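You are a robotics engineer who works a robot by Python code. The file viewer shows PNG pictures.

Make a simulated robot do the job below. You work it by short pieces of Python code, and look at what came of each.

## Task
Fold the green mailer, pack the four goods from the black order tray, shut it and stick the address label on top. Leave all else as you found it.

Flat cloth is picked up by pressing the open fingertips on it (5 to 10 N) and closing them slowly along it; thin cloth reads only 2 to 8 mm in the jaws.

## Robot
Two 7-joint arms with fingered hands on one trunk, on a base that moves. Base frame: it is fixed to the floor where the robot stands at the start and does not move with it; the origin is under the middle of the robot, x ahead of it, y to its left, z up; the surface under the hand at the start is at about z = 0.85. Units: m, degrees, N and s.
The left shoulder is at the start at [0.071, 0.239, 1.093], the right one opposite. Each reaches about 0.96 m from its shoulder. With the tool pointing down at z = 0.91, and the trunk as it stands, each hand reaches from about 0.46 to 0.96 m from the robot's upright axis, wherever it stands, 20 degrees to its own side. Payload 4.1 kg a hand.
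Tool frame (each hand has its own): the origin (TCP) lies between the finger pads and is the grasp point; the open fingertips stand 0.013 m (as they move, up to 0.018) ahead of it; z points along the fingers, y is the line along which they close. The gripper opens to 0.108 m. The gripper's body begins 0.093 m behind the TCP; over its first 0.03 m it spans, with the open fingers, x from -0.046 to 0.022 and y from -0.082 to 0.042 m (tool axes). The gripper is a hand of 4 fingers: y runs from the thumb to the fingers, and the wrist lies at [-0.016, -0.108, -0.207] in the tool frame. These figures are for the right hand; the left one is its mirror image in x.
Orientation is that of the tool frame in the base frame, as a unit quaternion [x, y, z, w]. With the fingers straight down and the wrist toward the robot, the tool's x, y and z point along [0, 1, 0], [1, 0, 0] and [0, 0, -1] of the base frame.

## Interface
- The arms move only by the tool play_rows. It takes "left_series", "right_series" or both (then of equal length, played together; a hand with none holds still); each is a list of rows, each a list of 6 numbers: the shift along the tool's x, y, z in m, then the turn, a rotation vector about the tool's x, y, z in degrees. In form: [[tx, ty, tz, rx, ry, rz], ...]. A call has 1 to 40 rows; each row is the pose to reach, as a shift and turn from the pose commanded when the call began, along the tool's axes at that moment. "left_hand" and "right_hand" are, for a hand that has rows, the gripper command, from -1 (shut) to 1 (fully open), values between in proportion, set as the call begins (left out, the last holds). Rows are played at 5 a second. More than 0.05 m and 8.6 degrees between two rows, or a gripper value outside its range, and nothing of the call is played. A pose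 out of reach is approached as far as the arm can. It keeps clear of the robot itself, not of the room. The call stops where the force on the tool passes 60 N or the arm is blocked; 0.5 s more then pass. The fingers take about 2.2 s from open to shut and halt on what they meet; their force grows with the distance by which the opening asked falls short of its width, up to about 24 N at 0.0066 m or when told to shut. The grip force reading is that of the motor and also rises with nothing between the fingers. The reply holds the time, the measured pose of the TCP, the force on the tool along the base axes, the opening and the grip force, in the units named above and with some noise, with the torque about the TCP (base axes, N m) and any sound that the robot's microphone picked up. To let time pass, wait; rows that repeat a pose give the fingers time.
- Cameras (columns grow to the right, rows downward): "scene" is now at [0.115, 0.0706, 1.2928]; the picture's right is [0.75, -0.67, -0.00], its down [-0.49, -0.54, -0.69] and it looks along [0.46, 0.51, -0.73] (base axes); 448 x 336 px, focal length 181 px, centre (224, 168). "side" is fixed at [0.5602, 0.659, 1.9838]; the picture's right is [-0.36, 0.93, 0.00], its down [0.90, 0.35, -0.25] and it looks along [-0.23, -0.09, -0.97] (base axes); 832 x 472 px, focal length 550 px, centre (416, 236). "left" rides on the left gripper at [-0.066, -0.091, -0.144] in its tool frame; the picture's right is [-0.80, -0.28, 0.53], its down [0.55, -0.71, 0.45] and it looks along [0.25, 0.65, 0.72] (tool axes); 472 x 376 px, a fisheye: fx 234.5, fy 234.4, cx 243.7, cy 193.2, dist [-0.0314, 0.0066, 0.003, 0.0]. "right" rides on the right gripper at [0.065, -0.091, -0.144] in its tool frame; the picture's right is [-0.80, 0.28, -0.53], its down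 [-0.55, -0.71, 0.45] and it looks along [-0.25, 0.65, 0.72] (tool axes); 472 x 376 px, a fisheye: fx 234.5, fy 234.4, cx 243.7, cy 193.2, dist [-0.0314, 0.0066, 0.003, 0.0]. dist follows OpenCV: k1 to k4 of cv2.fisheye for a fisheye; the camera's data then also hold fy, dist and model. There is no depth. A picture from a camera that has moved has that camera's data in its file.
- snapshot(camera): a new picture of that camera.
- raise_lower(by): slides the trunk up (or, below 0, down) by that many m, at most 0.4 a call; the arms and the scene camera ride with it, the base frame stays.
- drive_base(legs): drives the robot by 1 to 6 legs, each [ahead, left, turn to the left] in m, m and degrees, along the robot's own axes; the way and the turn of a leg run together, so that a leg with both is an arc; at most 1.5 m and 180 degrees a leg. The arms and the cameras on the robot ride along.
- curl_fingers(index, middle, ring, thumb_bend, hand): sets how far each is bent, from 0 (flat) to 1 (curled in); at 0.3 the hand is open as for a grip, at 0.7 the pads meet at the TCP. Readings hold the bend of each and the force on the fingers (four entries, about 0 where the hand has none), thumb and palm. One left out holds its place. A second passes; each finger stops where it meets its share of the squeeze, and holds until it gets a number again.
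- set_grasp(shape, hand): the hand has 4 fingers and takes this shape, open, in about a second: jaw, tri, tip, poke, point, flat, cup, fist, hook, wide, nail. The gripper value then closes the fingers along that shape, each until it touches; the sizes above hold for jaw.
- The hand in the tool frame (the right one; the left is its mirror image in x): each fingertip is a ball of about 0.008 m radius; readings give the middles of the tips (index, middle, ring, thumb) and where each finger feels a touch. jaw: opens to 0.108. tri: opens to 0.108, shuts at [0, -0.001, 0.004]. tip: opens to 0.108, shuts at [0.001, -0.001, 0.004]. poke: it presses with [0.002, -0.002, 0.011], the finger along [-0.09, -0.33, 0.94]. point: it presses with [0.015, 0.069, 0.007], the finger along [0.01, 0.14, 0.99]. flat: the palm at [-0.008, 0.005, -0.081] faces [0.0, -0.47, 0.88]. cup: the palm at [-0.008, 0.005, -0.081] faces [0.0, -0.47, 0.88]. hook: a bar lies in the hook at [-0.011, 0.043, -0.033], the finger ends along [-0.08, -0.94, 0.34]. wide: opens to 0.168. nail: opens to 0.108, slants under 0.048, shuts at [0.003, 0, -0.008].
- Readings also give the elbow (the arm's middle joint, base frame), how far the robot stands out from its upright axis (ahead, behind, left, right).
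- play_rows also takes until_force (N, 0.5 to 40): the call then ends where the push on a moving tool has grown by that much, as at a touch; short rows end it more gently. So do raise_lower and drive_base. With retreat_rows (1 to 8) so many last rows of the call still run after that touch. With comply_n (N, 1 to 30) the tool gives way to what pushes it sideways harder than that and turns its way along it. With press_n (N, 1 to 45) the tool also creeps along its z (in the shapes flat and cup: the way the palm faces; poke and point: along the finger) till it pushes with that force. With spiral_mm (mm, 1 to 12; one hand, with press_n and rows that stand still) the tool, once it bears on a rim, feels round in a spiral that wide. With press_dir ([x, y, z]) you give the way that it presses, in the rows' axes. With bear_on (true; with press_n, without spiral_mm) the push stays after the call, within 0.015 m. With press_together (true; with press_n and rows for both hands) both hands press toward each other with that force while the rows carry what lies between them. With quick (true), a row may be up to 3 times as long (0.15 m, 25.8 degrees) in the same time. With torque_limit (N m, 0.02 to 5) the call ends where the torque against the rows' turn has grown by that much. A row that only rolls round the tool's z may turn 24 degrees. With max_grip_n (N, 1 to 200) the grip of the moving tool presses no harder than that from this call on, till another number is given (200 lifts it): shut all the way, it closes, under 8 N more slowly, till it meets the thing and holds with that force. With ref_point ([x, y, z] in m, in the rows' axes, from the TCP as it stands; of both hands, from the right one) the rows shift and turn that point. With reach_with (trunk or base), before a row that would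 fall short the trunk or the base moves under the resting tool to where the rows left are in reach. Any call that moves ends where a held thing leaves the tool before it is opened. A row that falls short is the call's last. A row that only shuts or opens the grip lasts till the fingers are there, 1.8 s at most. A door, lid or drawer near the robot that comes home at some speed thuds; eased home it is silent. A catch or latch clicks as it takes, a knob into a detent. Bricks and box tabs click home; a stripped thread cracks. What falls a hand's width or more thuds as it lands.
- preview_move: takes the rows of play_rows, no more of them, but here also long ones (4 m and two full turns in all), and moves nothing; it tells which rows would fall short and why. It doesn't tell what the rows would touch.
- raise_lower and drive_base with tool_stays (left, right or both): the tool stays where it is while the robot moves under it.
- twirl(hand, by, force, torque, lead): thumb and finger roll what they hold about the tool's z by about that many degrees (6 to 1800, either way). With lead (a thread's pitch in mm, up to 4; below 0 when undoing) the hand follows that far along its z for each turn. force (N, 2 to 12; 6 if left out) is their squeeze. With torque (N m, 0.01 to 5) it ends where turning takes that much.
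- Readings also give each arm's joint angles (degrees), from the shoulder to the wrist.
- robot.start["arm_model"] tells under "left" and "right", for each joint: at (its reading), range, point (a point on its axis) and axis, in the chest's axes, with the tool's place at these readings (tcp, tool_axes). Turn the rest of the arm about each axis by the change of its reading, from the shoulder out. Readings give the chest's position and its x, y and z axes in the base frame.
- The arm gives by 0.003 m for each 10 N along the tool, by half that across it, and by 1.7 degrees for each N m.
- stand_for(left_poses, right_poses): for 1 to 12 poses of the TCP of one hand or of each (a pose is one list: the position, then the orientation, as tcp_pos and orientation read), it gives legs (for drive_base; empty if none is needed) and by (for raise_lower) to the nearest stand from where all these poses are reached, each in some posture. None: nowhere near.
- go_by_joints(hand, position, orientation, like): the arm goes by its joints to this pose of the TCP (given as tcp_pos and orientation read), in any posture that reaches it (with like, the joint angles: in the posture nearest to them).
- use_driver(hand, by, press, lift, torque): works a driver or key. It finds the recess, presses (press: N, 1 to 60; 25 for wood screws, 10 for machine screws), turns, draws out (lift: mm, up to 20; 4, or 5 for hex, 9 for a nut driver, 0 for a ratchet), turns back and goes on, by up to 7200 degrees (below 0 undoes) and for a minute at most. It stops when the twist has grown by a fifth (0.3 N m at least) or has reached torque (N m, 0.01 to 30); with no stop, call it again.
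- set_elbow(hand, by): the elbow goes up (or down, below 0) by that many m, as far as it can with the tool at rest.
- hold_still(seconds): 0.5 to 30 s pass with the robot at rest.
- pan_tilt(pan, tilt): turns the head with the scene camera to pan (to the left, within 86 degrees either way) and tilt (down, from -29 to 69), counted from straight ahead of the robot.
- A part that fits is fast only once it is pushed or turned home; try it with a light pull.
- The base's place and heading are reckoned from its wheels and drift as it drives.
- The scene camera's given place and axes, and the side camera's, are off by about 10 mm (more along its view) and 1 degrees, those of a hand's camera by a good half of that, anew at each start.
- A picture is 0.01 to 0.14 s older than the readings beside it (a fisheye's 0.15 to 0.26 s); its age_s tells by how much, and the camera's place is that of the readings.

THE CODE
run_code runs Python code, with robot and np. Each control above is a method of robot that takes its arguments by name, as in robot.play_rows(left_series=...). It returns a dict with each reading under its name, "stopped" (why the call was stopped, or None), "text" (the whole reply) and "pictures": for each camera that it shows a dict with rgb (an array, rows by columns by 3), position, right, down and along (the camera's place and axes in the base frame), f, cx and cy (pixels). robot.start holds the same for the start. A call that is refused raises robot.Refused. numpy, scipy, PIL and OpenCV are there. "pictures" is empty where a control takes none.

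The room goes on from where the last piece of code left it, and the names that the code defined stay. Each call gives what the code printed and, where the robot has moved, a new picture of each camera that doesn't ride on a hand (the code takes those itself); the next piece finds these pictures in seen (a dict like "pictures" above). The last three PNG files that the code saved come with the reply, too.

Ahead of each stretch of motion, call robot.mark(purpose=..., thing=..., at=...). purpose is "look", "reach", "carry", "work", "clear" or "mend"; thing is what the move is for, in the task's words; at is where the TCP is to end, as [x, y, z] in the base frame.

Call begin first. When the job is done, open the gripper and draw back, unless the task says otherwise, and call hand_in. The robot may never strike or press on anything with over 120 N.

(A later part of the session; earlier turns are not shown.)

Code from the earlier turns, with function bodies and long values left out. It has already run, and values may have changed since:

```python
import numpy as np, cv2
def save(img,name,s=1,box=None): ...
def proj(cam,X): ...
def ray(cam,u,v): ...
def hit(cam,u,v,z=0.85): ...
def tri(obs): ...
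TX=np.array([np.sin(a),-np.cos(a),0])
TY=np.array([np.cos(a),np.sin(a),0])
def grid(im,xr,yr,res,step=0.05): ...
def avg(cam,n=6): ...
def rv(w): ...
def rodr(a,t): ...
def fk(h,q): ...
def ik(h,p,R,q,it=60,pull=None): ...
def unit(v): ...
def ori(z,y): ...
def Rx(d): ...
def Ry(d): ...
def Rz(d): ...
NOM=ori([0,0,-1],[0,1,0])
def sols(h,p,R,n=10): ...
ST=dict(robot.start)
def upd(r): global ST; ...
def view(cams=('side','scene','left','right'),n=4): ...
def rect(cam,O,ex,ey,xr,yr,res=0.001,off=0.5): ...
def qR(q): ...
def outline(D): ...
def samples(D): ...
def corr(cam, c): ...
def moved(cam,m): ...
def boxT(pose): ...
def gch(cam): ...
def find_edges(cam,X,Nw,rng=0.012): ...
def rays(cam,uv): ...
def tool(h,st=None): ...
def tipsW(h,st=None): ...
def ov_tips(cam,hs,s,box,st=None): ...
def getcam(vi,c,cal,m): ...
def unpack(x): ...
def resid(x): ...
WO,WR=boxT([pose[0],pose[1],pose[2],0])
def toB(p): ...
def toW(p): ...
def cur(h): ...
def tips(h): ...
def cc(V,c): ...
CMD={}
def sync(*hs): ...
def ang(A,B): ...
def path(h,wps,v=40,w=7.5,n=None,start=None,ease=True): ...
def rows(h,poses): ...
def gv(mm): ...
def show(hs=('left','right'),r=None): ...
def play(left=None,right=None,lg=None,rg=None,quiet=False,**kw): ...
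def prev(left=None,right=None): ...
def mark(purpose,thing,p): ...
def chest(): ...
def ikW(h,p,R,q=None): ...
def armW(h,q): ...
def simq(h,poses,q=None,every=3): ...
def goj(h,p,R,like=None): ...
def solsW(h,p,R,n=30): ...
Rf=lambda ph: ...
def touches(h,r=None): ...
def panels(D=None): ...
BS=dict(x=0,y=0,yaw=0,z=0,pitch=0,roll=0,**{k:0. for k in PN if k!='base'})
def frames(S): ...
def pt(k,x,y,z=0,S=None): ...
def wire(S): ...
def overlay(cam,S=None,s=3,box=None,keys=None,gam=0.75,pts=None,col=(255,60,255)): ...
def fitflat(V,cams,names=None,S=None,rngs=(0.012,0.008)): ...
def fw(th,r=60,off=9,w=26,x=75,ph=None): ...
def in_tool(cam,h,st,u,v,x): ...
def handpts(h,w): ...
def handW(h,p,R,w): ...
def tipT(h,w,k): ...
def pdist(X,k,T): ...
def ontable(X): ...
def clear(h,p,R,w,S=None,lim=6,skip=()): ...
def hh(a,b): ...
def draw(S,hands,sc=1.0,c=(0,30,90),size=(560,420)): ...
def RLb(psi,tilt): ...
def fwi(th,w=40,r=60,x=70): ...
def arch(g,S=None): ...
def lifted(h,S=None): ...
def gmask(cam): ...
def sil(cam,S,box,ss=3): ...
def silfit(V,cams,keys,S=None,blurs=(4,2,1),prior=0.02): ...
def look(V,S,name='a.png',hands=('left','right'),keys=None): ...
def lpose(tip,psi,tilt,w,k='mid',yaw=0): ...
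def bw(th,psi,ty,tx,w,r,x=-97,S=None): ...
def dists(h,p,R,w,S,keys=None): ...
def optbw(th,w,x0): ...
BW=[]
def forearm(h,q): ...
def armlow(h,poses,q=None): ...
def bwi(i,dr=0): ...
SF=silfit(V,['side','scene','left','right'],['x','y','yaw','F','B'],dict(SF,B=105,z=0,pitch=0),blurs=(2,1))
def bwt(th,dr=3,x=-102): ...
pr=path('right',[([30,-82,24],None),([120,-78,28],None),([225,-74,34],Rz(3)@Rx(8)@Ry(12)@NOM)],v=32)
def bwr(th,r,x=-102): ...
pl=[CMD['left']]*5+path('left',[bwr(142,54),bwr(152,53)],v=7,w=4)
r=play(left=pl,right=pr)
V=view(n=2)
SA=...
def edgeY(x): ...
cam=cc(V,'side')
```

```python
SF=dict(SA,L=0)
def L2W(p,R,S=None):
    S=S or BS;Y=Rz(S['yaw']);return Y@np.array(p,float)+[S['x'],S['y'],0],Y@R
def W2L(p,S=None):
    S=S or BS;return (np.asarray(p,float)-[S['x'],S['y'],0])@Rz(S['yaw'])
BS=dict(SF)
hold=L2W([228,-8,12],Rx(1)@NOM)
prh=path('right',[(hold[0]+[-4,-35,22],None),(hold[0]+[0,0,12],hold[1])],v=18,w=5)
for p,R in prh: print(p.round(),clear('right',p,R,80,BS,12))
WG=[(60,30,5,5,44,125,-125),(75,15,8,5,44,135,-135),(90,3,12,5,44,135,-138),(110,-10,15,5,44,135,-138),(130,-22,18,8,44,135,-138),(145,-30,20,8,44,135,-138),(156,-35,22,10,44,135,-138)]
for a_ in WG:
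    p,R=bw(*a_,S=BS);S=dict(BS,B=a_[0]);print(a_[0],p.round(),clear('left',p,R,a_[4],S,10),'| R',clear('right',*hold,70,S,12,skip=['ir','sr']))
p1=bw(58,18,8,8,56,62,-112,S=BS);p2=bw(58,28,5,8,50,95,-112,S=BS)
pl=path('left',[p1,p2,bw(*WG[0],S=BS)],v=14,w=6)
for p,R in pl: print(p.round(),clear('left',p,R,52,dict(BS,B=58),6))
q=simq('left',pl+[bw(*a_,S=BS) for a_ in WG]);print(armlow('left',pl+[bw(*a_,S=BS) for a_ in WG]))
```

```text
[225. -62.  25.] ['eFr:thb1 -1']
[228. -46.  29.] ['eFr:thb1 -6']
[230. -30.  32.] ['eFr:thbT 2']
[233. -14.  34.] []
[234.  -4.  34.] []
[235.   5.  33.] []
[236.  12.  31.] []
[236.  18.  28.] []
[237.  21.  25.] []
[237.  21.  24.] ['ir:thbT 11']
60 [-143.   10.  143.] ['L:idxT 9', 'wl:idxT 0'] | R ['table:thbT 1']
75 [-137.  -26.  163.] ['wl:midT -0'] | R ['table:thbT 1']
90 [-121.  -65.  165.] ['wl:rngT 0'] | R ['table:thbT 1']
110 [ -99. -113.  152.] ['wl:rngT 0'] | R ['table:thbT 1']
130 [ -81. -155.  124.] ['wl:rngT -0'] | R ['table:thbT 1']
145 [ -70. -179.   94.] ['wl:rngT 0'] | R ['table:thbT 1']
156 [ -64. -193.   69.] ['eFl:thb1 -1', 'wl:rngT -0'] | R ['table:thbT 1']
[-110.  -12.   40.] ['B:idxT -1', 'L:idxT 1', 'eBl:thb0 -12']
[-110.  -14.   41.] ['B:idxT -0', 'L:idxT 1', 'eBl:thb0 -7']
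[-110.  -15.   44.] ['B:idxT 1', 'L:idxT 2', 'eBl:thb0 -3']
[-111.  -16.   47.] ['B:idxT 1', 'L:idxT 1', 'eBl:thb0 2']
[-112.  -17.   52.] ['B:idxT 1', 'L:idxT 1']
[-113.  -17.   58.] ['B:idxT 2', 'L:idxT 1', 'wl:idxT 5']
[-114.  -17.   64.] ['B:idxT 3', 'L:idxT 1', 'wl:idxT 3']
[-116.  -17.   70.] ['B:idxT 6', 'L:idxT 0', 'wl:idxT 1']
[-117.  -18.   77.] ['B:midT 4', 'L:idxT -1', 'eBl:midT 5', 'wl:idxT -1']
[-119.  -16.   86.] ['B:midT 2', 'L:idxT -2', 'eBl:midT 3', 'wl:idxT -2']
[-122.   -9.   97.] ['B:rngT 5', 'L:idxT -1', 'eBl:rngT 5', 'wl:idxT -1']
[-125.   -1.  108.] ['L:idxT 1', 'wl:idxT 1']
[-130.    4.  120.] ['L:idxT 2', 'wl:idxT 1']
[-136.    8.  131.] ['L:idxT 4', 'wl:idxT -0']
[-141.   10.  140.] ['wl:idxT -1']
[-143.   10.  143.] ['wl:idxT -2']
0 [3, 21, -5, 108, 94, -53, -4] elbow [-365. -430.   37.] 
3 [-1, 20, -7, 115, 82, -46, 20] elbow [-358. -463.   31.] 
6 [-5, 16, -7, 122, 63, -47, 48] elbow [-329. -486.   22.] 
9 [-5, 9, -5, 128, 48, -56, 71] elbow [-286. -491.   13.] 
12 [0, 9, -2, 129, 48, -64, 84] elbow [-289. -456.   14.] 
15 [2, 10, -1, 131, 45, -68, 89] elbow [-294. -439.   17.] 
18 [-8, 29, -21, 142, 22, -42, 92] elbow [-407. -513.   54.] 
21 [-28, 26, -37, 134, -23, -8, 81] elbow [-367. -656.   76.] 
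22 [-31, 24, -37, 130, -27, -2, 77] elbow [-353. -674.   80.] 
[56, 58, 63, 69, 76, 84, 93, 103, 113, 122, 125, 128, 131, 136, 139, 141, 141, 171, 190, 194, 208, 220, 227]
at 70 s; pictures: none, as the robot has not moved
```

```python
prh=path('right',[([240,-62,52],None),([241,-15,52],Rz(18)@Rx(3)@Ry(3)@NOM),(hold[0]+[0,0,10],hold[1])],v=22,w=6)
for p,R in prh: print(p.round(),clear('right',p,R,80,BS,8))
WG=[(60,30,5,14,44,125,-125),(75,15,8,18,44,135,-132),(90,3,12,20,44,135,-135),(110,-10,15,20,44,135,-135),(130,-22,16,18,44,135,-135),(145,-28,17,16,40,135,-135),(156,-30,18,14,36,135,-135)]
for a_ in WG:
    p,R=bw(*a_,S=BS);S=dict(BS,B=a_[0]);print(a_[0],p.round(),clear('left',p,R,40,S,10))
q=simq('left',pl+[bw(*a_,S=BS) for a_ in WG],every=1 if 0 else 2)
mark('mend','hold the green mailer by its right side flap',hold[0])
r=play(right=prh,rg=70)
r=play(right=[CMD['right']]*5,press_n=18,bear_on=True);print(touches('right',r))
```

```text
[229. -69.  32.] ['eFr:thb1 7']
[238. -65.  49.] []
[240. -55.  52.] ['eFr:thbT 8']
[241. -40.  52.] []
[241. -23.  52.] []
[241.  -6.  49.] []
[239.   8.  37.] []
[237.  18.  26.] []
[237.  21.  22.] []
60 [-148.   10.  143.] ['L:idxT 9', 'wl:idxT -2']
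75 [-141.  -26.  164.] ['wl:idxT -2']
90 [-126.  -65.  166.] ['wl:midT -2']
110 [-104. -113.  155.] ['wl:rngT -2']
130 [ -84. -155.  126.] ['wl:rngT -2']
145 [ -72. -178.   98.] ['wl:rngT 0']
156 [ -65. -189.   75.] ['wl:thb1 0']
0 [3, 21, -5, 108, 94, -53, -4] elbow [-365. -430.   37.] 
2 [0, 21, -6, 113, 87, -48, 12] elbow [-361. -453.   33.] 
4 [-3, 19, -7, 117, 76, -45, 30] elbow [-351. -472.   29.] 
6 [-5, 16, -7, 122, 63, -47, 48] elbow [-329. -486.   22.] 
8 [-6, 11, -6, 126, 51, -53, 64] elbow [-297. -494.   15.] 
10 [-4, 9, -4, 128, 48, -59, 76] elbow [-286. -479.   13.] 
12 [0, 9, -2, 129, 48, -64, 84] elbow [-289. -456.   14.] 
14 [2, 9, -1, 131, 46, -67, 89] elbow [-293. -442.   16.] 
16 [3, 14, 2, 127, 62, -66, 83] elbow [-327. -431.   25.] 
18 [-3, 18, -1, 139, 62, -62, 63] elbow [-348. -478.   28.] 
20 [-15, 43, -38, 141, -1, -17, 88] elbow [-474. -559.  107.] 
22 [-26, 32, -39, 134, -14, -7, 77] elbow [-402. -639.   85.] 
  | time: 72.1
  | left_touch: [[-0.0155, 0.0345, 0.0051], -, -, -]
  | right joints allow a turn about the tool's z of: [70.0, -230.0]
right p [237.7  19.2  20.7] dcmd [ 1.  -2.  -1.3] 0.2 F [ 0.2  0.8 -0.1] w 69.5 ff [0.0, 0.0, 0.1, 0.0, 0.1, 0.1] q [16, 45, -30, 125, 31, -74, 29]
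   tips [[213.0, 54.3, 18.0], [229.6, 62.4, 16.9], [246.1, 70.3, 20.8], [258.9, -18.2, 17.3]]
  | time: 73.6
  | left_touch: [[-0.0149, 0.0349, 0.0065], -, -, [0.0069, -0.0343, -0.0651]]
  | right_touch: [-, [-0.0111, 0.0406, 0.0125], -, [-0.0015, -0.0498, 0.0125]]
  | right joints allow a turn about the tool's z of: [100.0, -230.0]
right p [236.5  21.5  13.7] dcmd [0.1 0.1 6. ] 0.0 F [ 0.4  0.5 20.1] w 71.5 ff [0.0, 4.3, 0.1, 0.0, 14.9, 0.0] q [16, 44, -31, 124, 31, -73, 29]
   tips [[211.8, 56.6, 10.6], [229.0, 64.6, 8.9], [244.9, 72.5, 13.5], [257.9, -16.6, 10.8]]
[None, array([230.5,  63.3,   1.5]), None, array([257.6, -23.5,   0.9])]
at 74 s; pictures: scene, side
```

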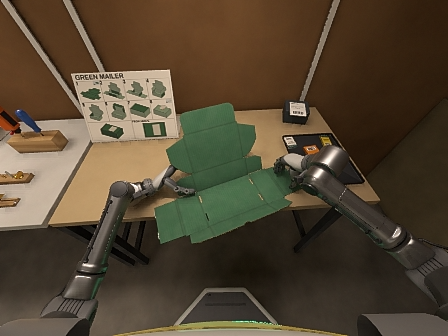

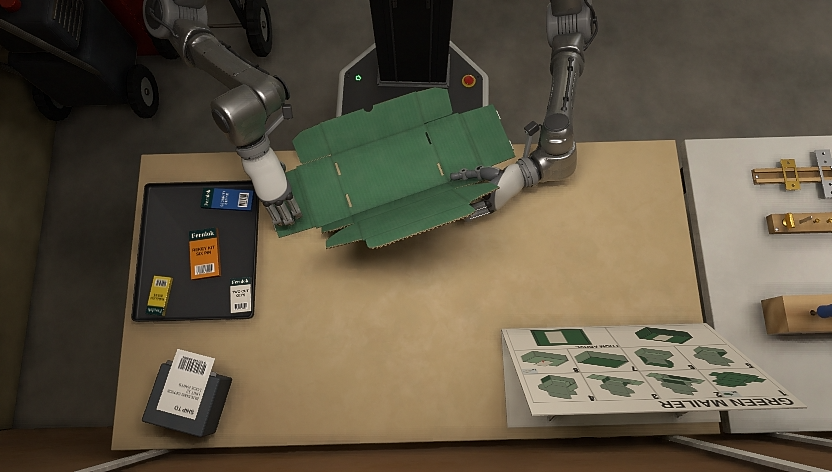

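```python
WG=[(60,30,5,14,46,125,-125),(75,15,8,18,46,135,-132),(90,3,12,20,46,135,-135),(110,-10,15,20,46,135,-137),(130,-22,16,18,46,135,-140),(145,-30,17,16,46,135,-143),(155,-34,17,14,46,135,-145)]
for a_ in WG[3:]:
    p,R=bw(*a_,S=BS);S=dict(BS,B=a_[0]);print(a_[0],p.round(),clear('left',p,R,46,S,10))
wp=[p1,p2]+[bw(*a_,S=BS) for a_ in WG]
pl=path('left',wp,v=20,w=6.5);print(len(pl));prev(left=pl)
mark('work','crease the back wall of the green mailer',pl[-1][0])
r=play(left=pl,lg=46);print(touches('left',r));show(('right',))
V=view(n=2)
SA=silfit(V,['side','scene','left','right'],['x','y','yaw','F','B','L'],dict(BS,B=153),blurs=(8,4,2,1))
look(V,SA)
```

```text
110 [-106. -115.  154.] ['wl:rngT 0']
130 [ -88. -158.  126.] ['wl:rngT -0']
145 [ -79. -184.   95.] ['wl:rngT 0']
155 [ -74. -197.   73.] ['eFl:thb2 3', 'wl:rngT 0']
28
every row is in reach
left fingertips at the last pose, as now bent (base frame): [[0.044, 0.497, 0.949], [0.047, 0.508, 0.934], [0.049, 0.522, 0.921], [-0.014, 0.477, 0.902]]
  | time: 79.8
  | left_touch: [-, -, [0.0311, 0.0319, 0.0085], -]
  | right_touch: [-, [-0.0111, 0.0429, 0.0131], -, [-0.001, -0.0476, 0.0114]]
  | left joints allow a turn about the tool's z of: [250.0, -30.0]
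left p [ -77.  -200.6   73.8] dcmd [-2.6 -3.5  1.2] 0.8 F [-0.8  2.1  1.1] w 45.5 ff [0.0, 0.3, 3.0, 0.0, 0.0, 0.0] q [-29, 32, -38, 135, -1, -2, 59]
   tips [[-72.6, -176.4, 93.6], [-81.8, -168.5, 79.6], [-94.2, -162.1, 68.6], [-71.9, -224.8, 55.1]]
[None, None, array([ -88.4, -158.3,   62. ]), None]
right p [238.   19.4  11.8] dcmd [ 1.6 -2.   4.1] 0.4 F [ 2.1 -2.2 16.9] w 69.1 ff [0.0, 5.5, 0.1, 0.0, 12.0, 0.1] q [16, 44, -31, 123, 31, -73, 28]
   tips [[213.2, 54.5, 9.0], [230.2, 63.2, 8.7], [246.3, 70.5, 11.9], [259.4, -18.6, 7.9]]
{'x': 25.0, 'y': -64.9, 'yaw': 24.1, 'F': 43.1, 'B': 142.4, 'L': 8.3}
at 80 s; pictures: scene, side, a.png, ha.png
```

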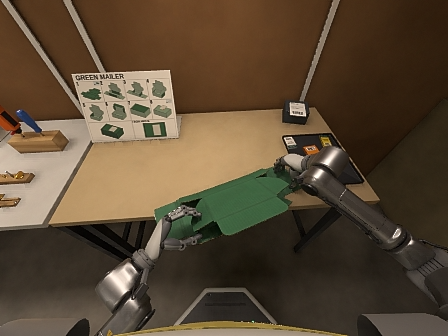

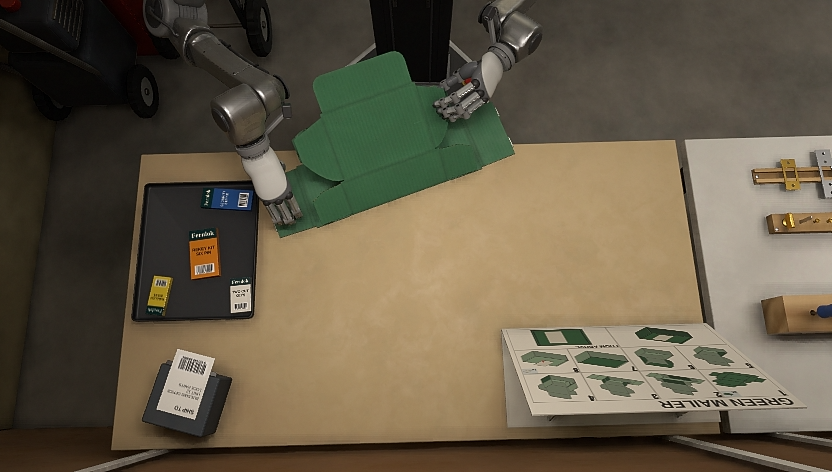

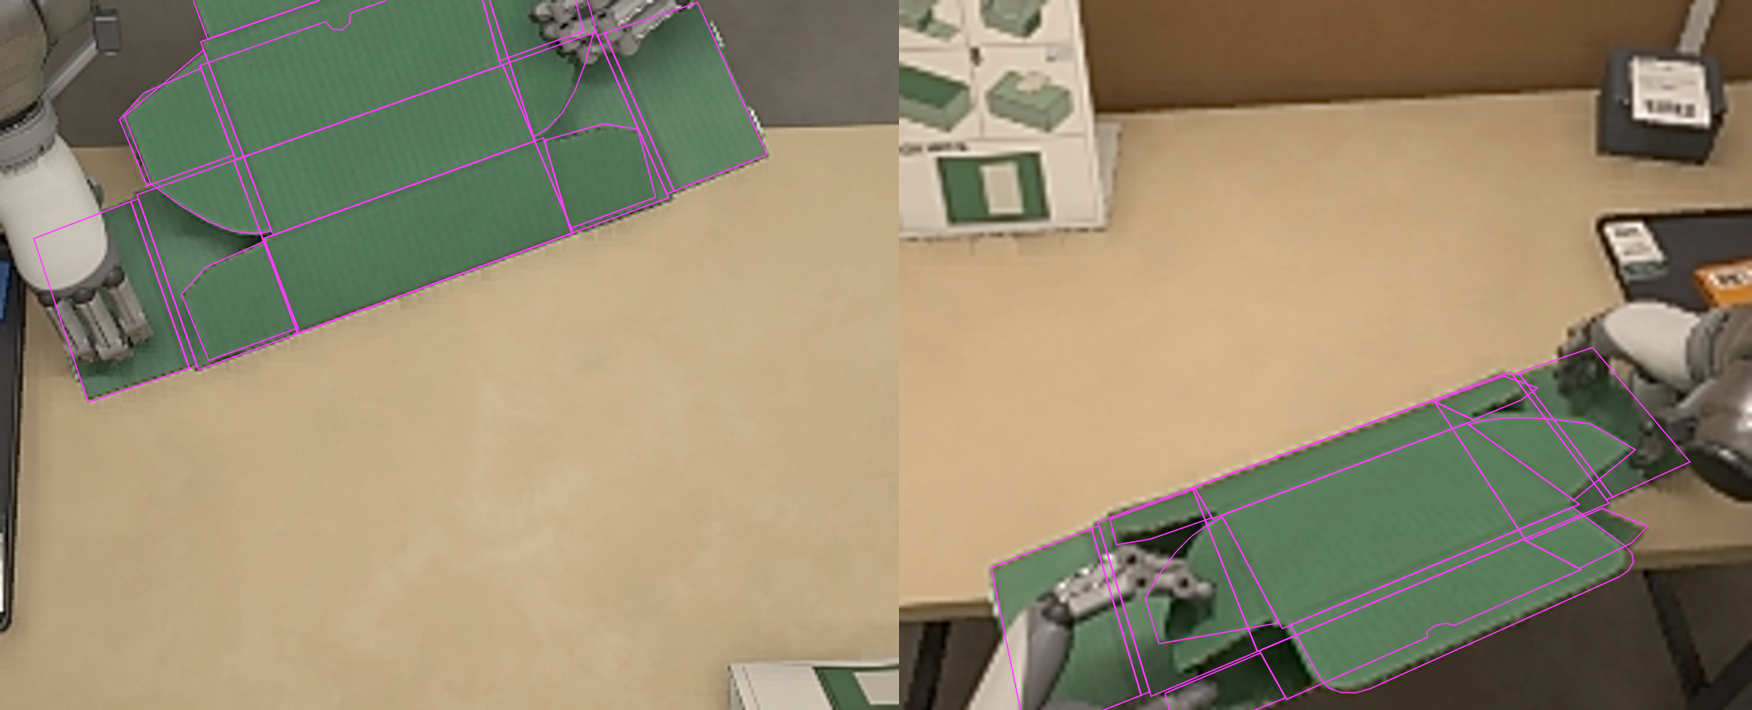

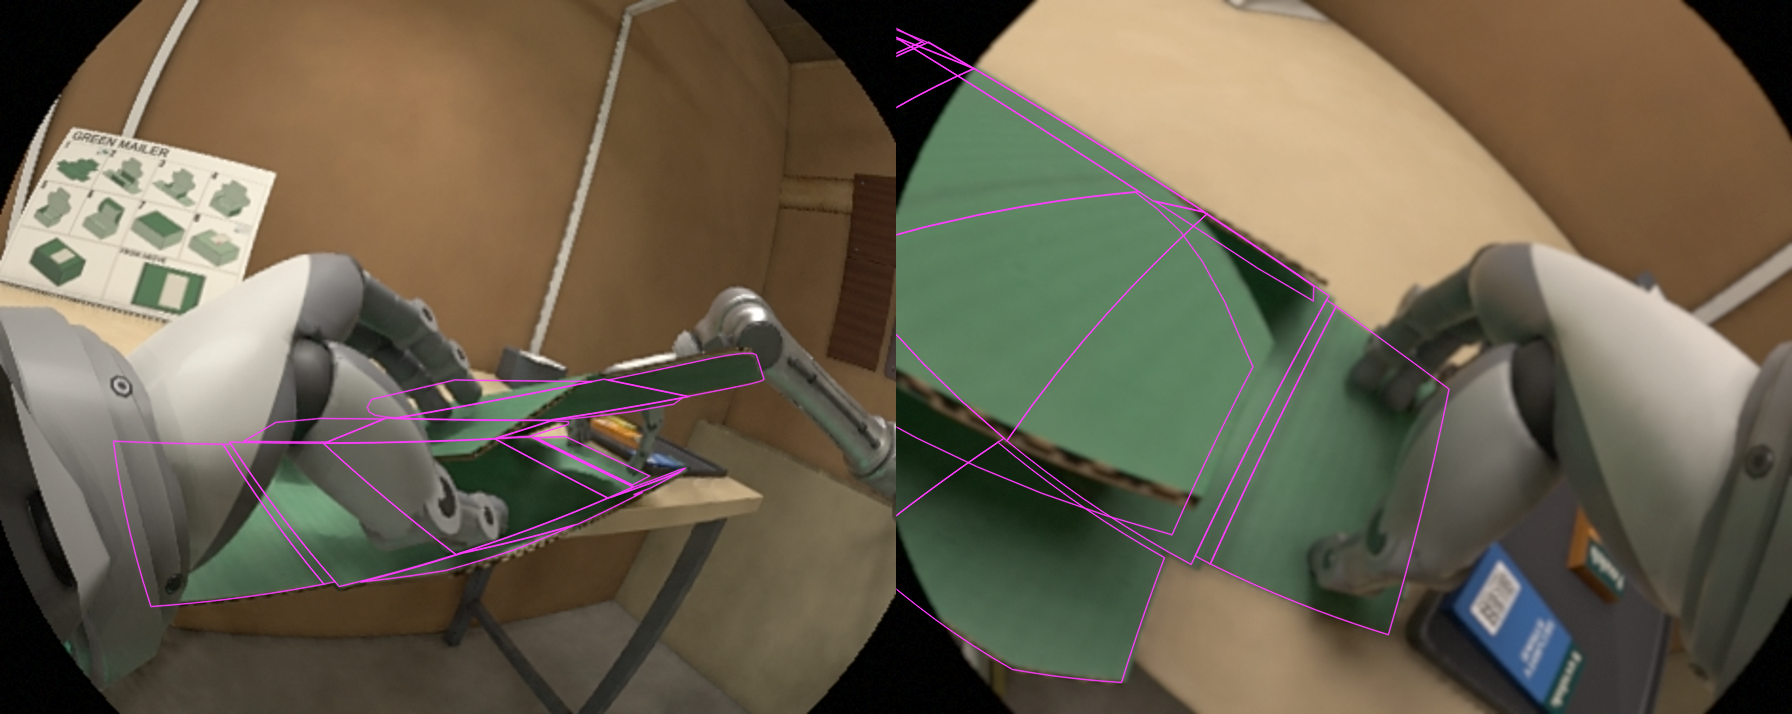

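```python
BS.update(x=25,y=-64.9,yaw=24.1)
back=[bw(*a_,S=BS) for a_ in(WG[5],WG[4],WG[3],WG[2],(72,18,8,18,46,135,-150),(58,28,8,14,46,125,-200),(58,20,12,10,46,90,-260))]
pl=path('left',back,v=30,w=7.5);print(len(pl))
for p,R in pl[-8:]: print(p.round(),clear('left',p,R,46,dict(BS,B=56),8))
mark('clear','back wall of the green mailer',pl[-1][0])
r=play(left=pl)
V=view(n=2)
SA=silfit(V,['side','scene','left','right'],['x','y','yaw','F','B','L','wl'],dict(BS,B=58),blurs=(8,4,2,1))
look(V,SA)
```

```text
14
[-133.  -58.  166.] []
[-150.  -38.  164.] ['wl:mid0 0']
[-174.  -28.  159.] ['wl:mid1 -7']
[-201.  -24.  148.] ['wl:midT 1']
[-226.  -25.  134.] []
[-246.  -41.  119.] []
[-256.  -57.  109.] []
[-260.  -64.  105.] []
  | time: 83.3
  | right_touch: [-, [-0.0107, 0.0425, 0.0137], -, [-0.0008, -0.0491, 0.0117]]
  | left joints allow a turn about the tool's z of: [360.0, -160.0]
left p [-261.   -66.4  104.5] dcmd [-1.5 -2.1 -0.6] 0.5 F [ 0.3 -0.6 -0.7] w 45.2 ff [0.0, 0.0, 0.1, 0.1, 0.0, 0.1] q [-8, 71, -27, 129, 55, -5, 101]
   tips [[-262.5, -35.1, 100.7], [-263.7, -42.2, 83.2], [-268.8, -49.0, 67.9], [-251.5, -94.8, 112.6]]
{'x': 26.2, 'y': -64.7, 'yaw': 24.1, 'F': 45.4, 'B': 63.9, 'L': 0.7, 'wl': 10.2}
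at 83 s; pictures: scene, side, a.png, ha.png
```

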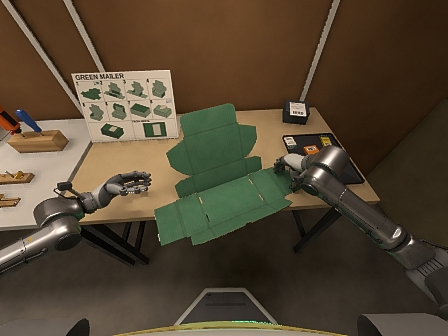

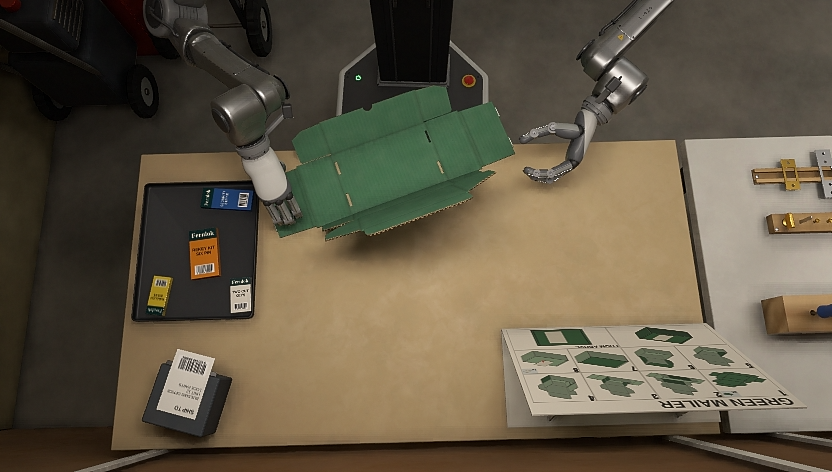

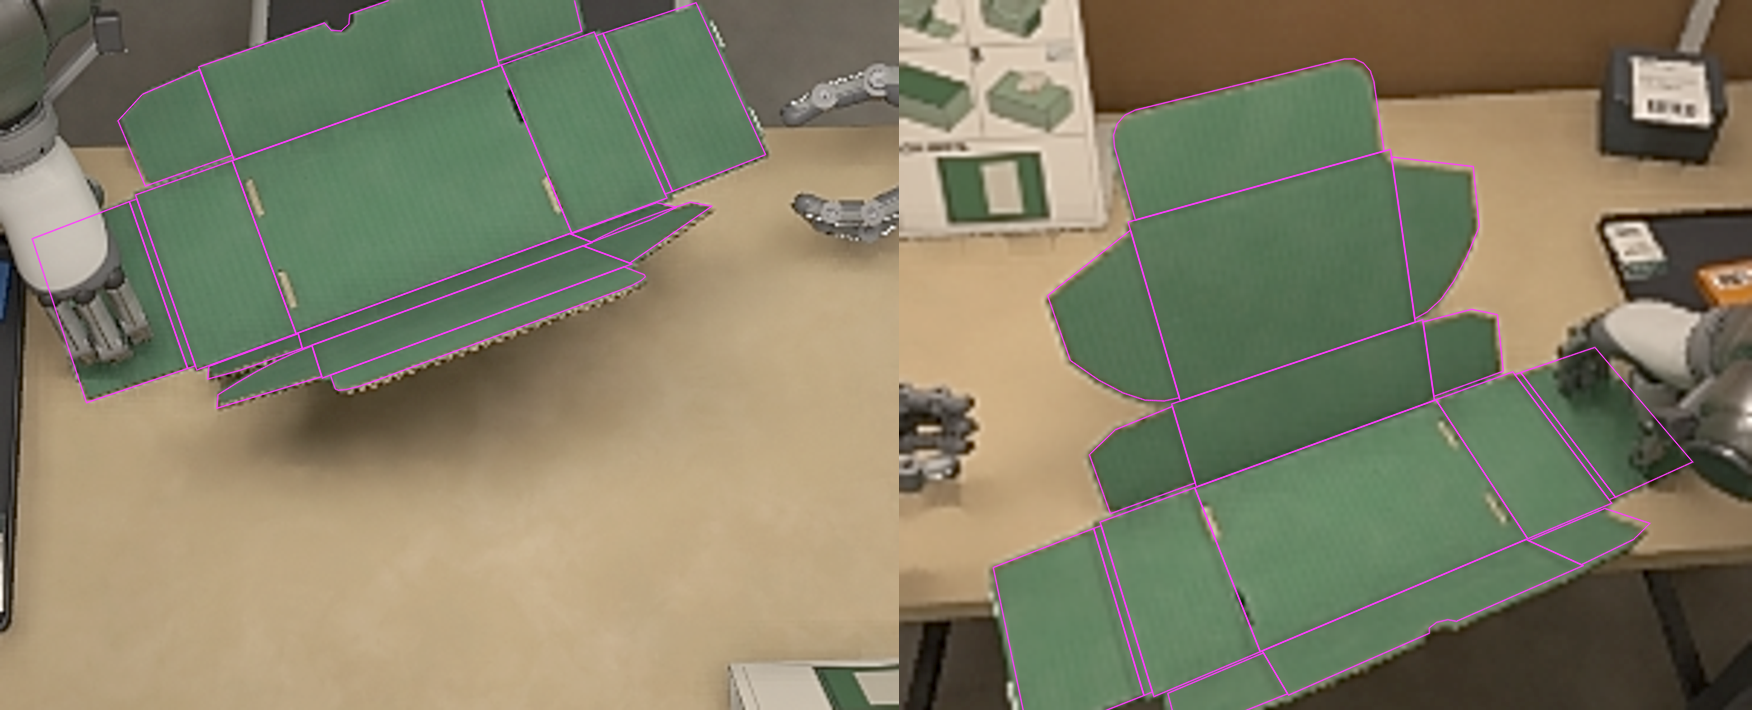

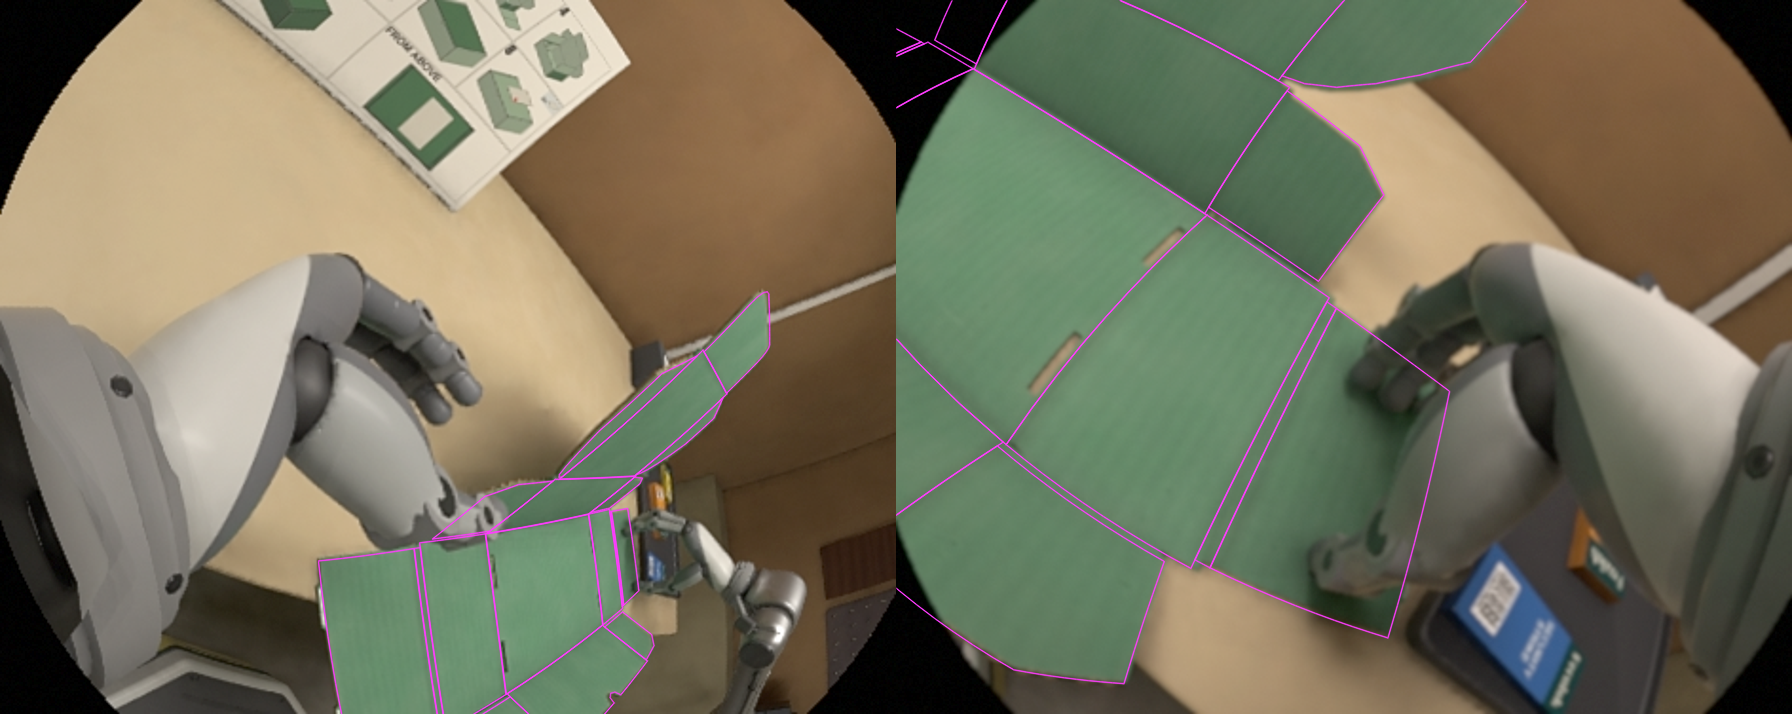

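```python
BS=dict(SA)
def dragposes(h,S0,S1,n):
    p0,R0=CMD[h];pl_=W2L(p0,S0);Rl=Rz(-S0['yaw'])@R0;out=[]
    k=np.ones(n);k[0]=.55;k[-1]=.3;k[-2]=.75
    for t in np.cumsum(k)/k.sum():
        S={a:S0[a]+t*(S1[a]-S0[a]) for a in('x','y','yaw')};out.append(L2W(pl_,Rl,S))
    return out
def resync(h):
    p,R=cur(h);F=R.T@(np.array(ST[h+'_force'])@WR);M=np.array(ST[h+'_moment'])@WR
    CMD[h]=(p-R@(F*[.15,.15,.3]),rv(-np.radians(1.7*M))@R)
resync('right')
pr=dragposes('right',BS,dict(x=-10,y=-50,yaw=-2),12)
mark('mend','turn the green mailer square again',pr[-1][0])
r=play(right=[CMD['right']]+pr,press_n=7);print(touches('right',r))
V=view(n=2)
SA=silfit(V,['side','scene','left','right'],['x','y','yaw','F','B'],dict(BS,x=-10,y=-50,yaw=0),blurs=(8,4,2,1))
look(V,SA)
```

```text
| time: 86.4
  | right_touch: [-, -, -, [-0.0004, -0.0411, 0.0124]]
  | right joints allow a turn about the tool's z of: [60.0, -310.0]
right p [217.6 -68.4  13.1] dcmd [ 0.1 -0.4  2.8] 0.0 F [ 0.8 -2.4  9.4] w 59.5 ff [0.0, 0.1, 0.1, 0.0, 8.6, 0.0] q [7, 33, -36, 136, 2, -94, 51]
   tips [[210.4, -32.6, 9.7], [229.6, -29.9, 10.0], [246.6, -25.5, 13.8], [220.6, -106.0, 9.1]]
[None, None, None, array([ 216.4, -109.3,    0.3])]
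{'x': -11.8, 'y': -84.4, 'yaw': 8.1, 'F': 45.2, 'B': 61.3}
at 86 s; pictures: scene, side, a.png, ha.png
```

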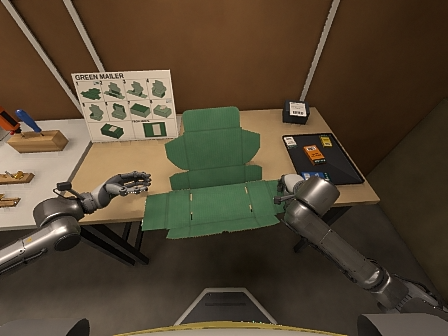

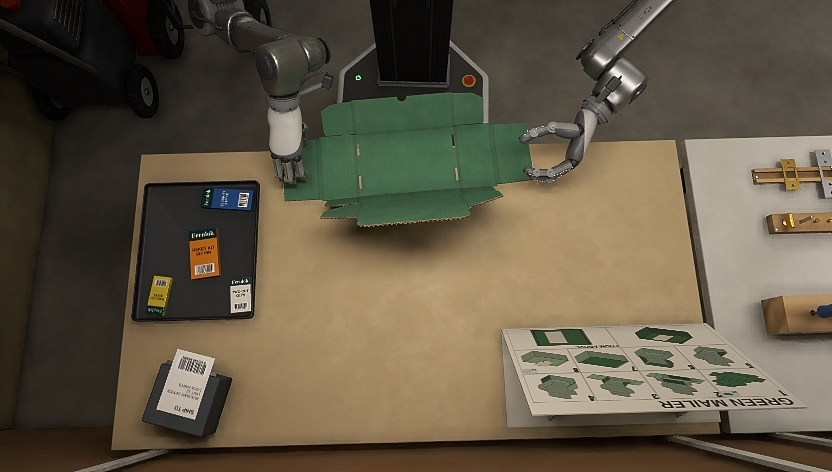

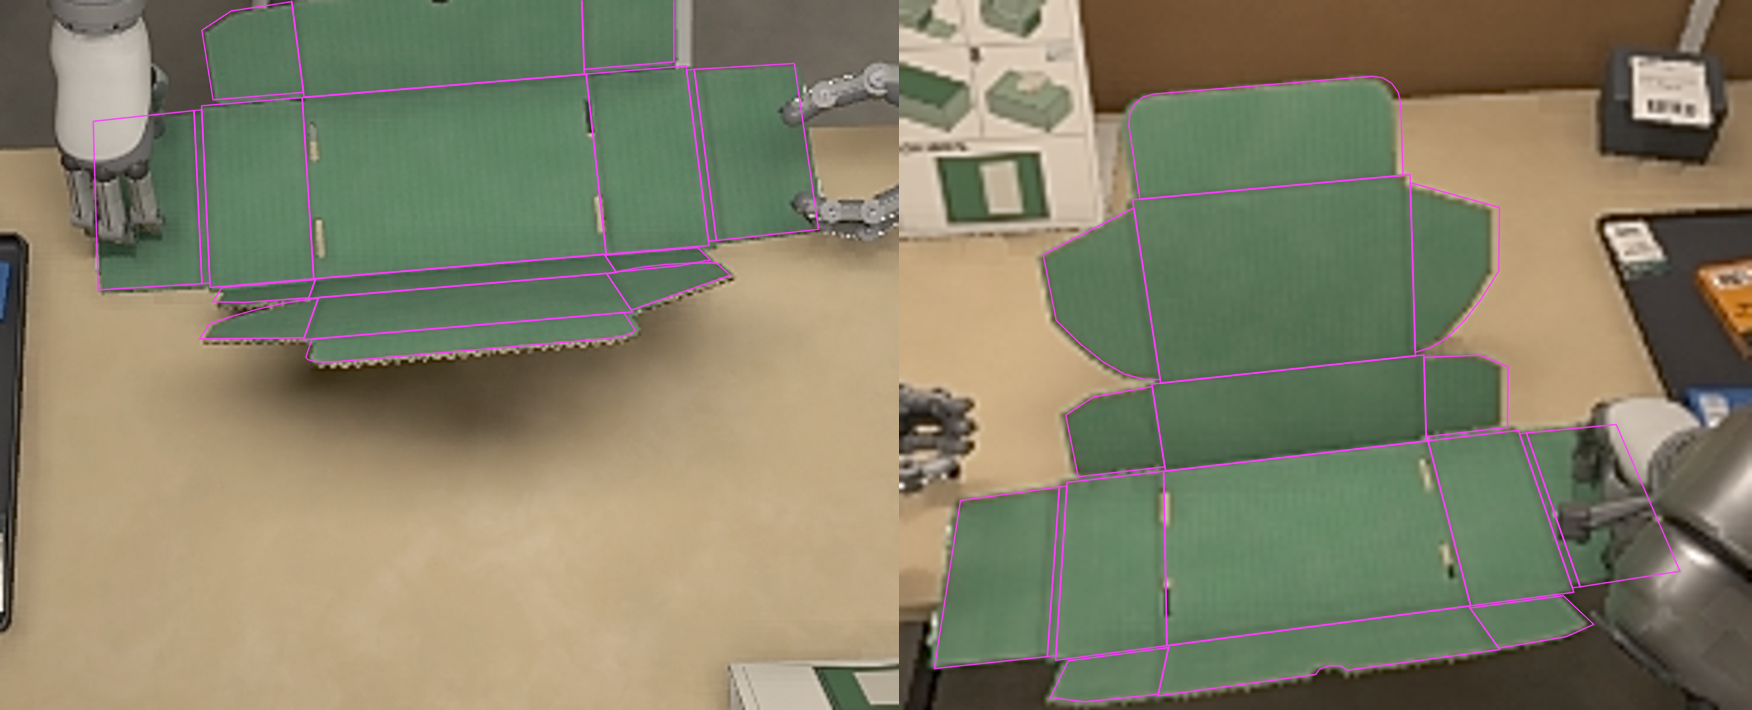

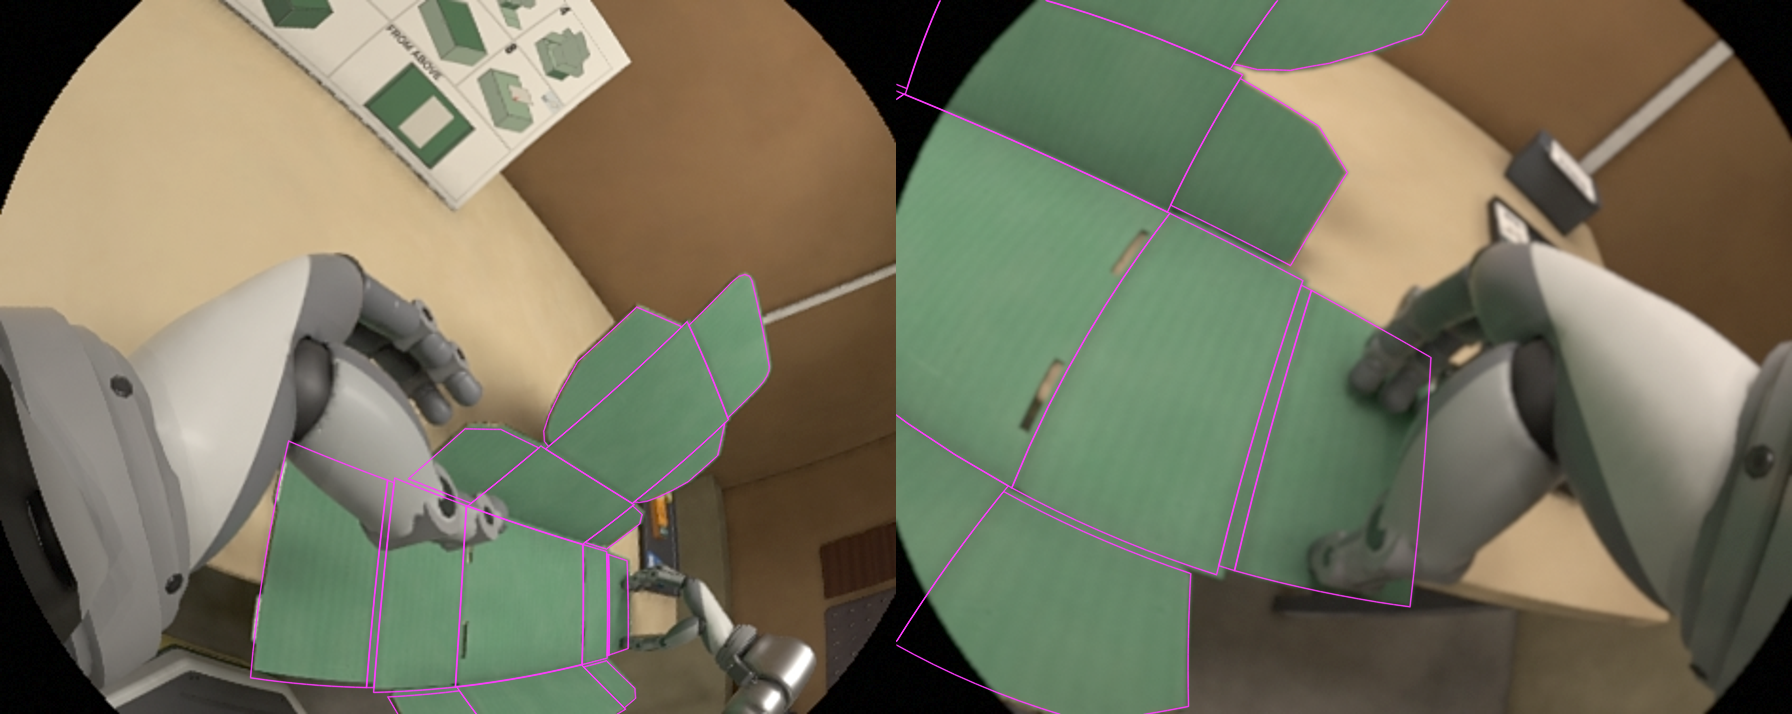

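```python
BS=dict(SA,B=62)
mark('reach','front wall of the green mailer',cur('right')[0])
r=upd(robot.drive_base(legs=[[-0.08,0.0,0]],tool_stays='both'));sync('left');resync('right');show(r=r);print(r['robot x, y, heading'])
V=view(n=3)
for cs in(['side'],['scene'],['left'],['right']): S_=silfit(V,cs,['x','y','yaw'],BS,blurs=(2,1))
```

```text
| time: 88.7
  | right_touch: [-, [-0.0119, 0.0419, 0.013], -, [-0.0009, -0.0455, 0.0122]]
left p [-263.5  -63.3  104.8] dcmd [0. 0. 0.] 0.0 F [ 0.5  0.2 -0.2] w 45.2 ff [0.0, 0.1, 0.0, 0.0, 0.0, 0.1] q [10, 72, -40, 119, 63, -3, 100]
   tips [[-265.0, -32.0, 100.8], [-266.2, -39.2, 83.4], [-271.2, -46.1, 68.1], [-253.9, -91.6, 113.1]]
right p [215.1 -63.3  12.4] dcmd [-0.   0.   2.8] 0.5 F [-0.2  0.4  9.5] w 66.0 ff [0.1, 0.9, 0.0, 0.1, 7.5, 0.1] q [16, 31, -33, 124, 8, -91, 49]
   tips [[207.6, -21.7, 8.6], [226.2, -22.7, 9.0], [244.0, -20.4, 13.2], [217.4, -103.5, 9.7]]
[-0.3638, 0.2774, 19.1]
{'x': -15.4, 'y': -80.1, 'yaw': 8.5}
{'x': -15.5, 'y': -85.6, 'yaw': 8.7}
{'x': -14.3, 'y': -77.8, 'yaw': 9.0}
{'x': -11.8, 'y': -82.9, 'yaw': 8.9}
at 89 s; pictures: scene, side
```

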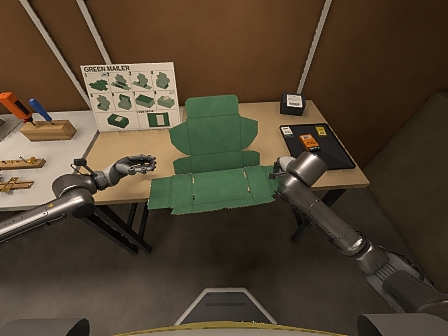

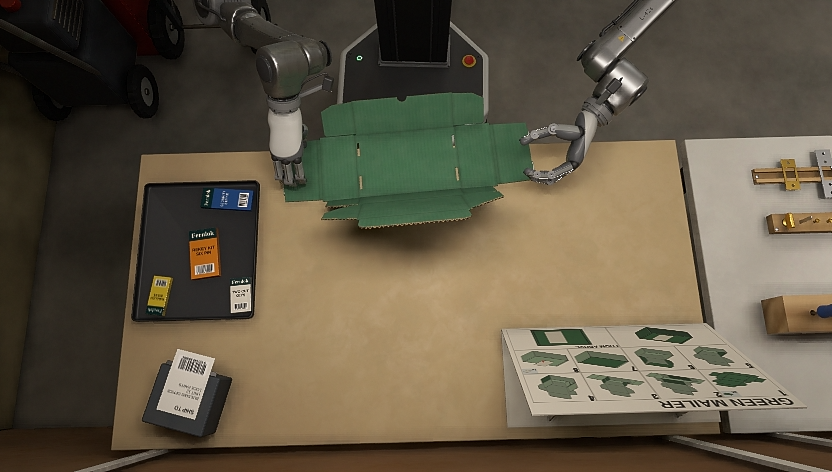

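```python
BS.update(x=-14,y=-81.5,yaw=8.7)
def fwl(th,r=60,off=9.5,w=60,x=78,ph=None):
    t=np.radians(th);R=Rf(max(56-th*0.45,0) if ph is None else ph)
    return L2W(np.array([x,-74,1.3])+r*np.array([0,-np.cos(t),np.sin(t)])+off*np.array([0,-np.sin(t),-np.cos(t)])-R@tipT('right',w,'thb'),R)
trip=L2W([-38,20,13],Ry(1)@Rz(-90)@NOM)
pl=path('left',[(L2W([-150,10,135],NOM)[0],Rz(8.7)@Ry(-35)@Rz(-55)@NOM),(trip[0]+[-5,0,60],trip[1]),(trip[0]+[0,0,9],trip[1])],v=35,w=8)
pr=path('right',[([218,-85,45],None),fwl(28,x=215),fwl(30,x=78)],v=30,w=7)
print(len(pl),len(pr))
for i in range(max(len(pl),len(pr))):
    a_=pl[min(i,len(pl)-1)];b_=pr[min(i,len(pr)-1)];print(i,clear('left',*a_,min(86,45+10*i),BS,10),clear('right',*b_,60,BS,6))
for th in(45,70,100,120,137): print(th,clear('right',*fwl(th),60,dict(BS,F=th),6),clear('left',*trip,86,dict(BS,F=th),8,skip=['base']),hh((*trip,86),(*fwl(th),60)))
prev(left=pl,right=pr)
```

```text
21 16
0 [] []
1 [] []
2 [] []
3 [] []
4 [] []
5 [] []
6 [] []
7 [] []
8 [] []
9 [] []
10 [] []
11 [] []
12 [] []
13 [] []
14 [] []
15 [] []
16 [] []
17 [] []
18 [] []
19 [] []
20 ['base:idxT 8', 'table:idxT 9'] []
45 ['F:thb1 -1'] ['table:midT 0'] idx0-idxT 81
70 ['F:thbT 1'] ['table:midT 0'] idx0-idxT 64
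100 ['F:thbT 1'] ['table:midT 0'] mid0-idxT 41
120 ['F:thbT 1'] ['table:midT 0'] mid0-idxT 27
137 ['F:thbT 1'] ['table:midT 0'] mid0-idxT 25
every row is in reach
left fingertips at the last pose, as now bent (base frame): [[0.151, 0.48, 0.869], [0.167, 0.488, 0.87], [0.184, 0.495, 0.874], [0.134, 0.539, 0.872]]
right fingertips at the last pose, as now bent (base frame): [[0.105, 0.373, 0.938], [0.119, 0.362, 0.93], [0.133, 0.35, 0.926], [0.06, 0.337, 0.879]]
at 89 s; pictures: scene, side
```

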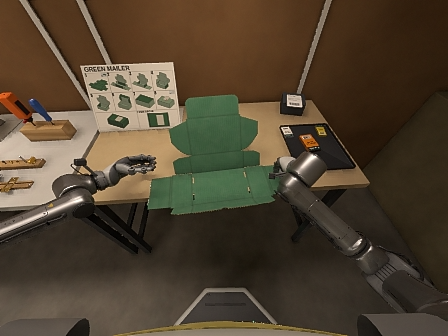

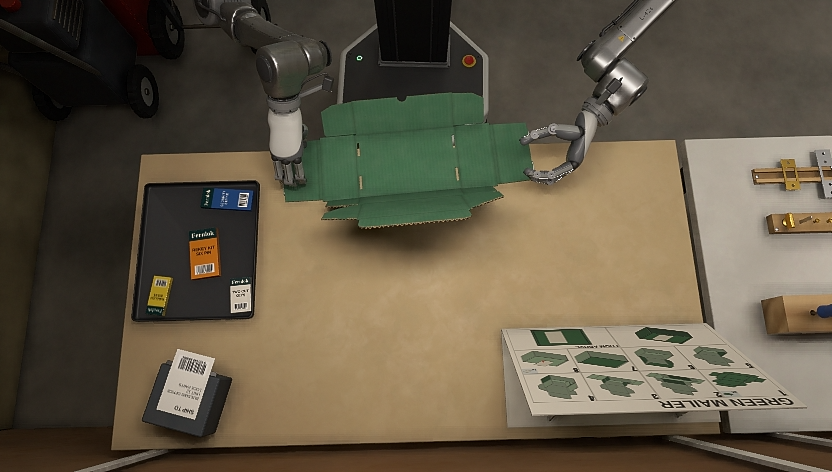

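```python
mark('reach','base and front wall of the green mailer',trip[0])
r=play(left=pl,right=pr,lg=86,rg=60)
mark('work','hold the base of the green mailer down',trip[0])
r=play(left=[CMD['left']]*5,press_n=18,bear_on=True);print(touches('left',r))
pr=path('right',[fwl(t,r=r_) for t,r_ in((45,60),(60,60),(80,60),(100,59),(120,58),(132,57),(142,57))],v=12,w=5)
mark('work','crease the front wall of the green mailer',pr[-1][0])
r=play(right=pr);print(touches('right',r))
V=view(n=2)
SA=silfit(V,['side','scene','left','right'],['x','y','yaw','F','B'],dict(BS,F=136),blurs=(4,2,1))
look(V,SA)
```

```text
| time: 93.3
  | left joints allow a turn about the tool's z of: [360.0, -160.0]
  | right joints allow a turn about the tool's z of: [30.0, -190.0]
left p [-51.8 -67.3  21.4] dcmd [ 2.8  0.2 -0.6] 0.2 F [-0.8  0.9  0.4] w 88.5 ff [0.0, 0.0, 0.0, 0.1, 0.1, 0.0] q [96, 43, -131, 107, 29, 3, 55]
   tips [[-1.7, -68.7, 15.7], [-4.0, -49.9, 16.2], [-5.9, -32.3, 20.5], [-101.9, -69.6, 19.4]]
right p [  79.3 -172.5   56.5] dcmd [1.6 1.7 4.7] 0.6 F [ 0.4 -1.   0.6] w 60.0 ff [0.0, 0.1, 0.0, 0.0, 0.1, 0.0] q [-18, 22, -32, 133, 10, -21, 25]
   tips [[65.4, -147.6, 83.3], [79.7, -138.8, 74.5], [96.0, -129.9, 71.5], [83.9, -197.5, 27.6]]
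  | time: 94.8
  | left_touch: [[-0.0119, 0.0539, 0.012], [0.0101, 0.05, 0.0121], -, [0.0019, -0.0563, 0.0113]]
  | left joints allow a turn about the tool's z of: [360.0, -160.0]
left p [-52.3 -67.8  11.9] dcmd [-0.3 -0.2  5.3] 0.0 F [-2.2 -0.9 17.8] w 84.1 ff [2.1, 14.6, 0.1, 0.0, 1.0, 0.1] q [93, 44, -129, 106, 28, 3, 54]
   tips [[-2.0, -67.8, 7.4], [-5.4, -50.5, 8.6], [-6.3, -32.9, 12.5], [-103.7, -69.6, 9.6]]
[array([  2.9, -71.3,   0.3]), array([ -4.3, -50.2,   0.3]), None, array([-1.081e+02, -7.430e+01,  1.000e-01])]
  | time: 97.6
  | left_touch: [[-0.0124, 0.0542, 0.0118], [0.011, 0.0496, 0.0124], -, [0.0024, -0.0548, 0.0118]]
  | right_touch: [-, -, -, [-0.0073, -0.0334, 0.0071]]
  | right joints allow a turn about the tool's z of: [100.0, -230.0]
right p [ 64.1 -68.6  52.9] dcmd [ 2.8 -1.7  4.9] 0.6 F [ 1.2 -2.5  1.7] w 60.1 ff [0.0, 0.0, 0.0, 0.0, 3.5, 0.0] q [16, 22, -26, 124, 32, -75, 50]
   tips [[48.1, -32.8, 54.7], [63.5, -31.5, 43.8], [80.3, -26.0, 37.2], [71.0, -106.2, 48.7]]
[None, None, None, array([  71.2, -101.3,   43.1])]
{'x': -16.5, 'y': -81.9, 'yaw': 8.6, 'F': 139.8, 'B': 61.2}
at 98 s; pictures: scene, side, a.png, ha.png
```

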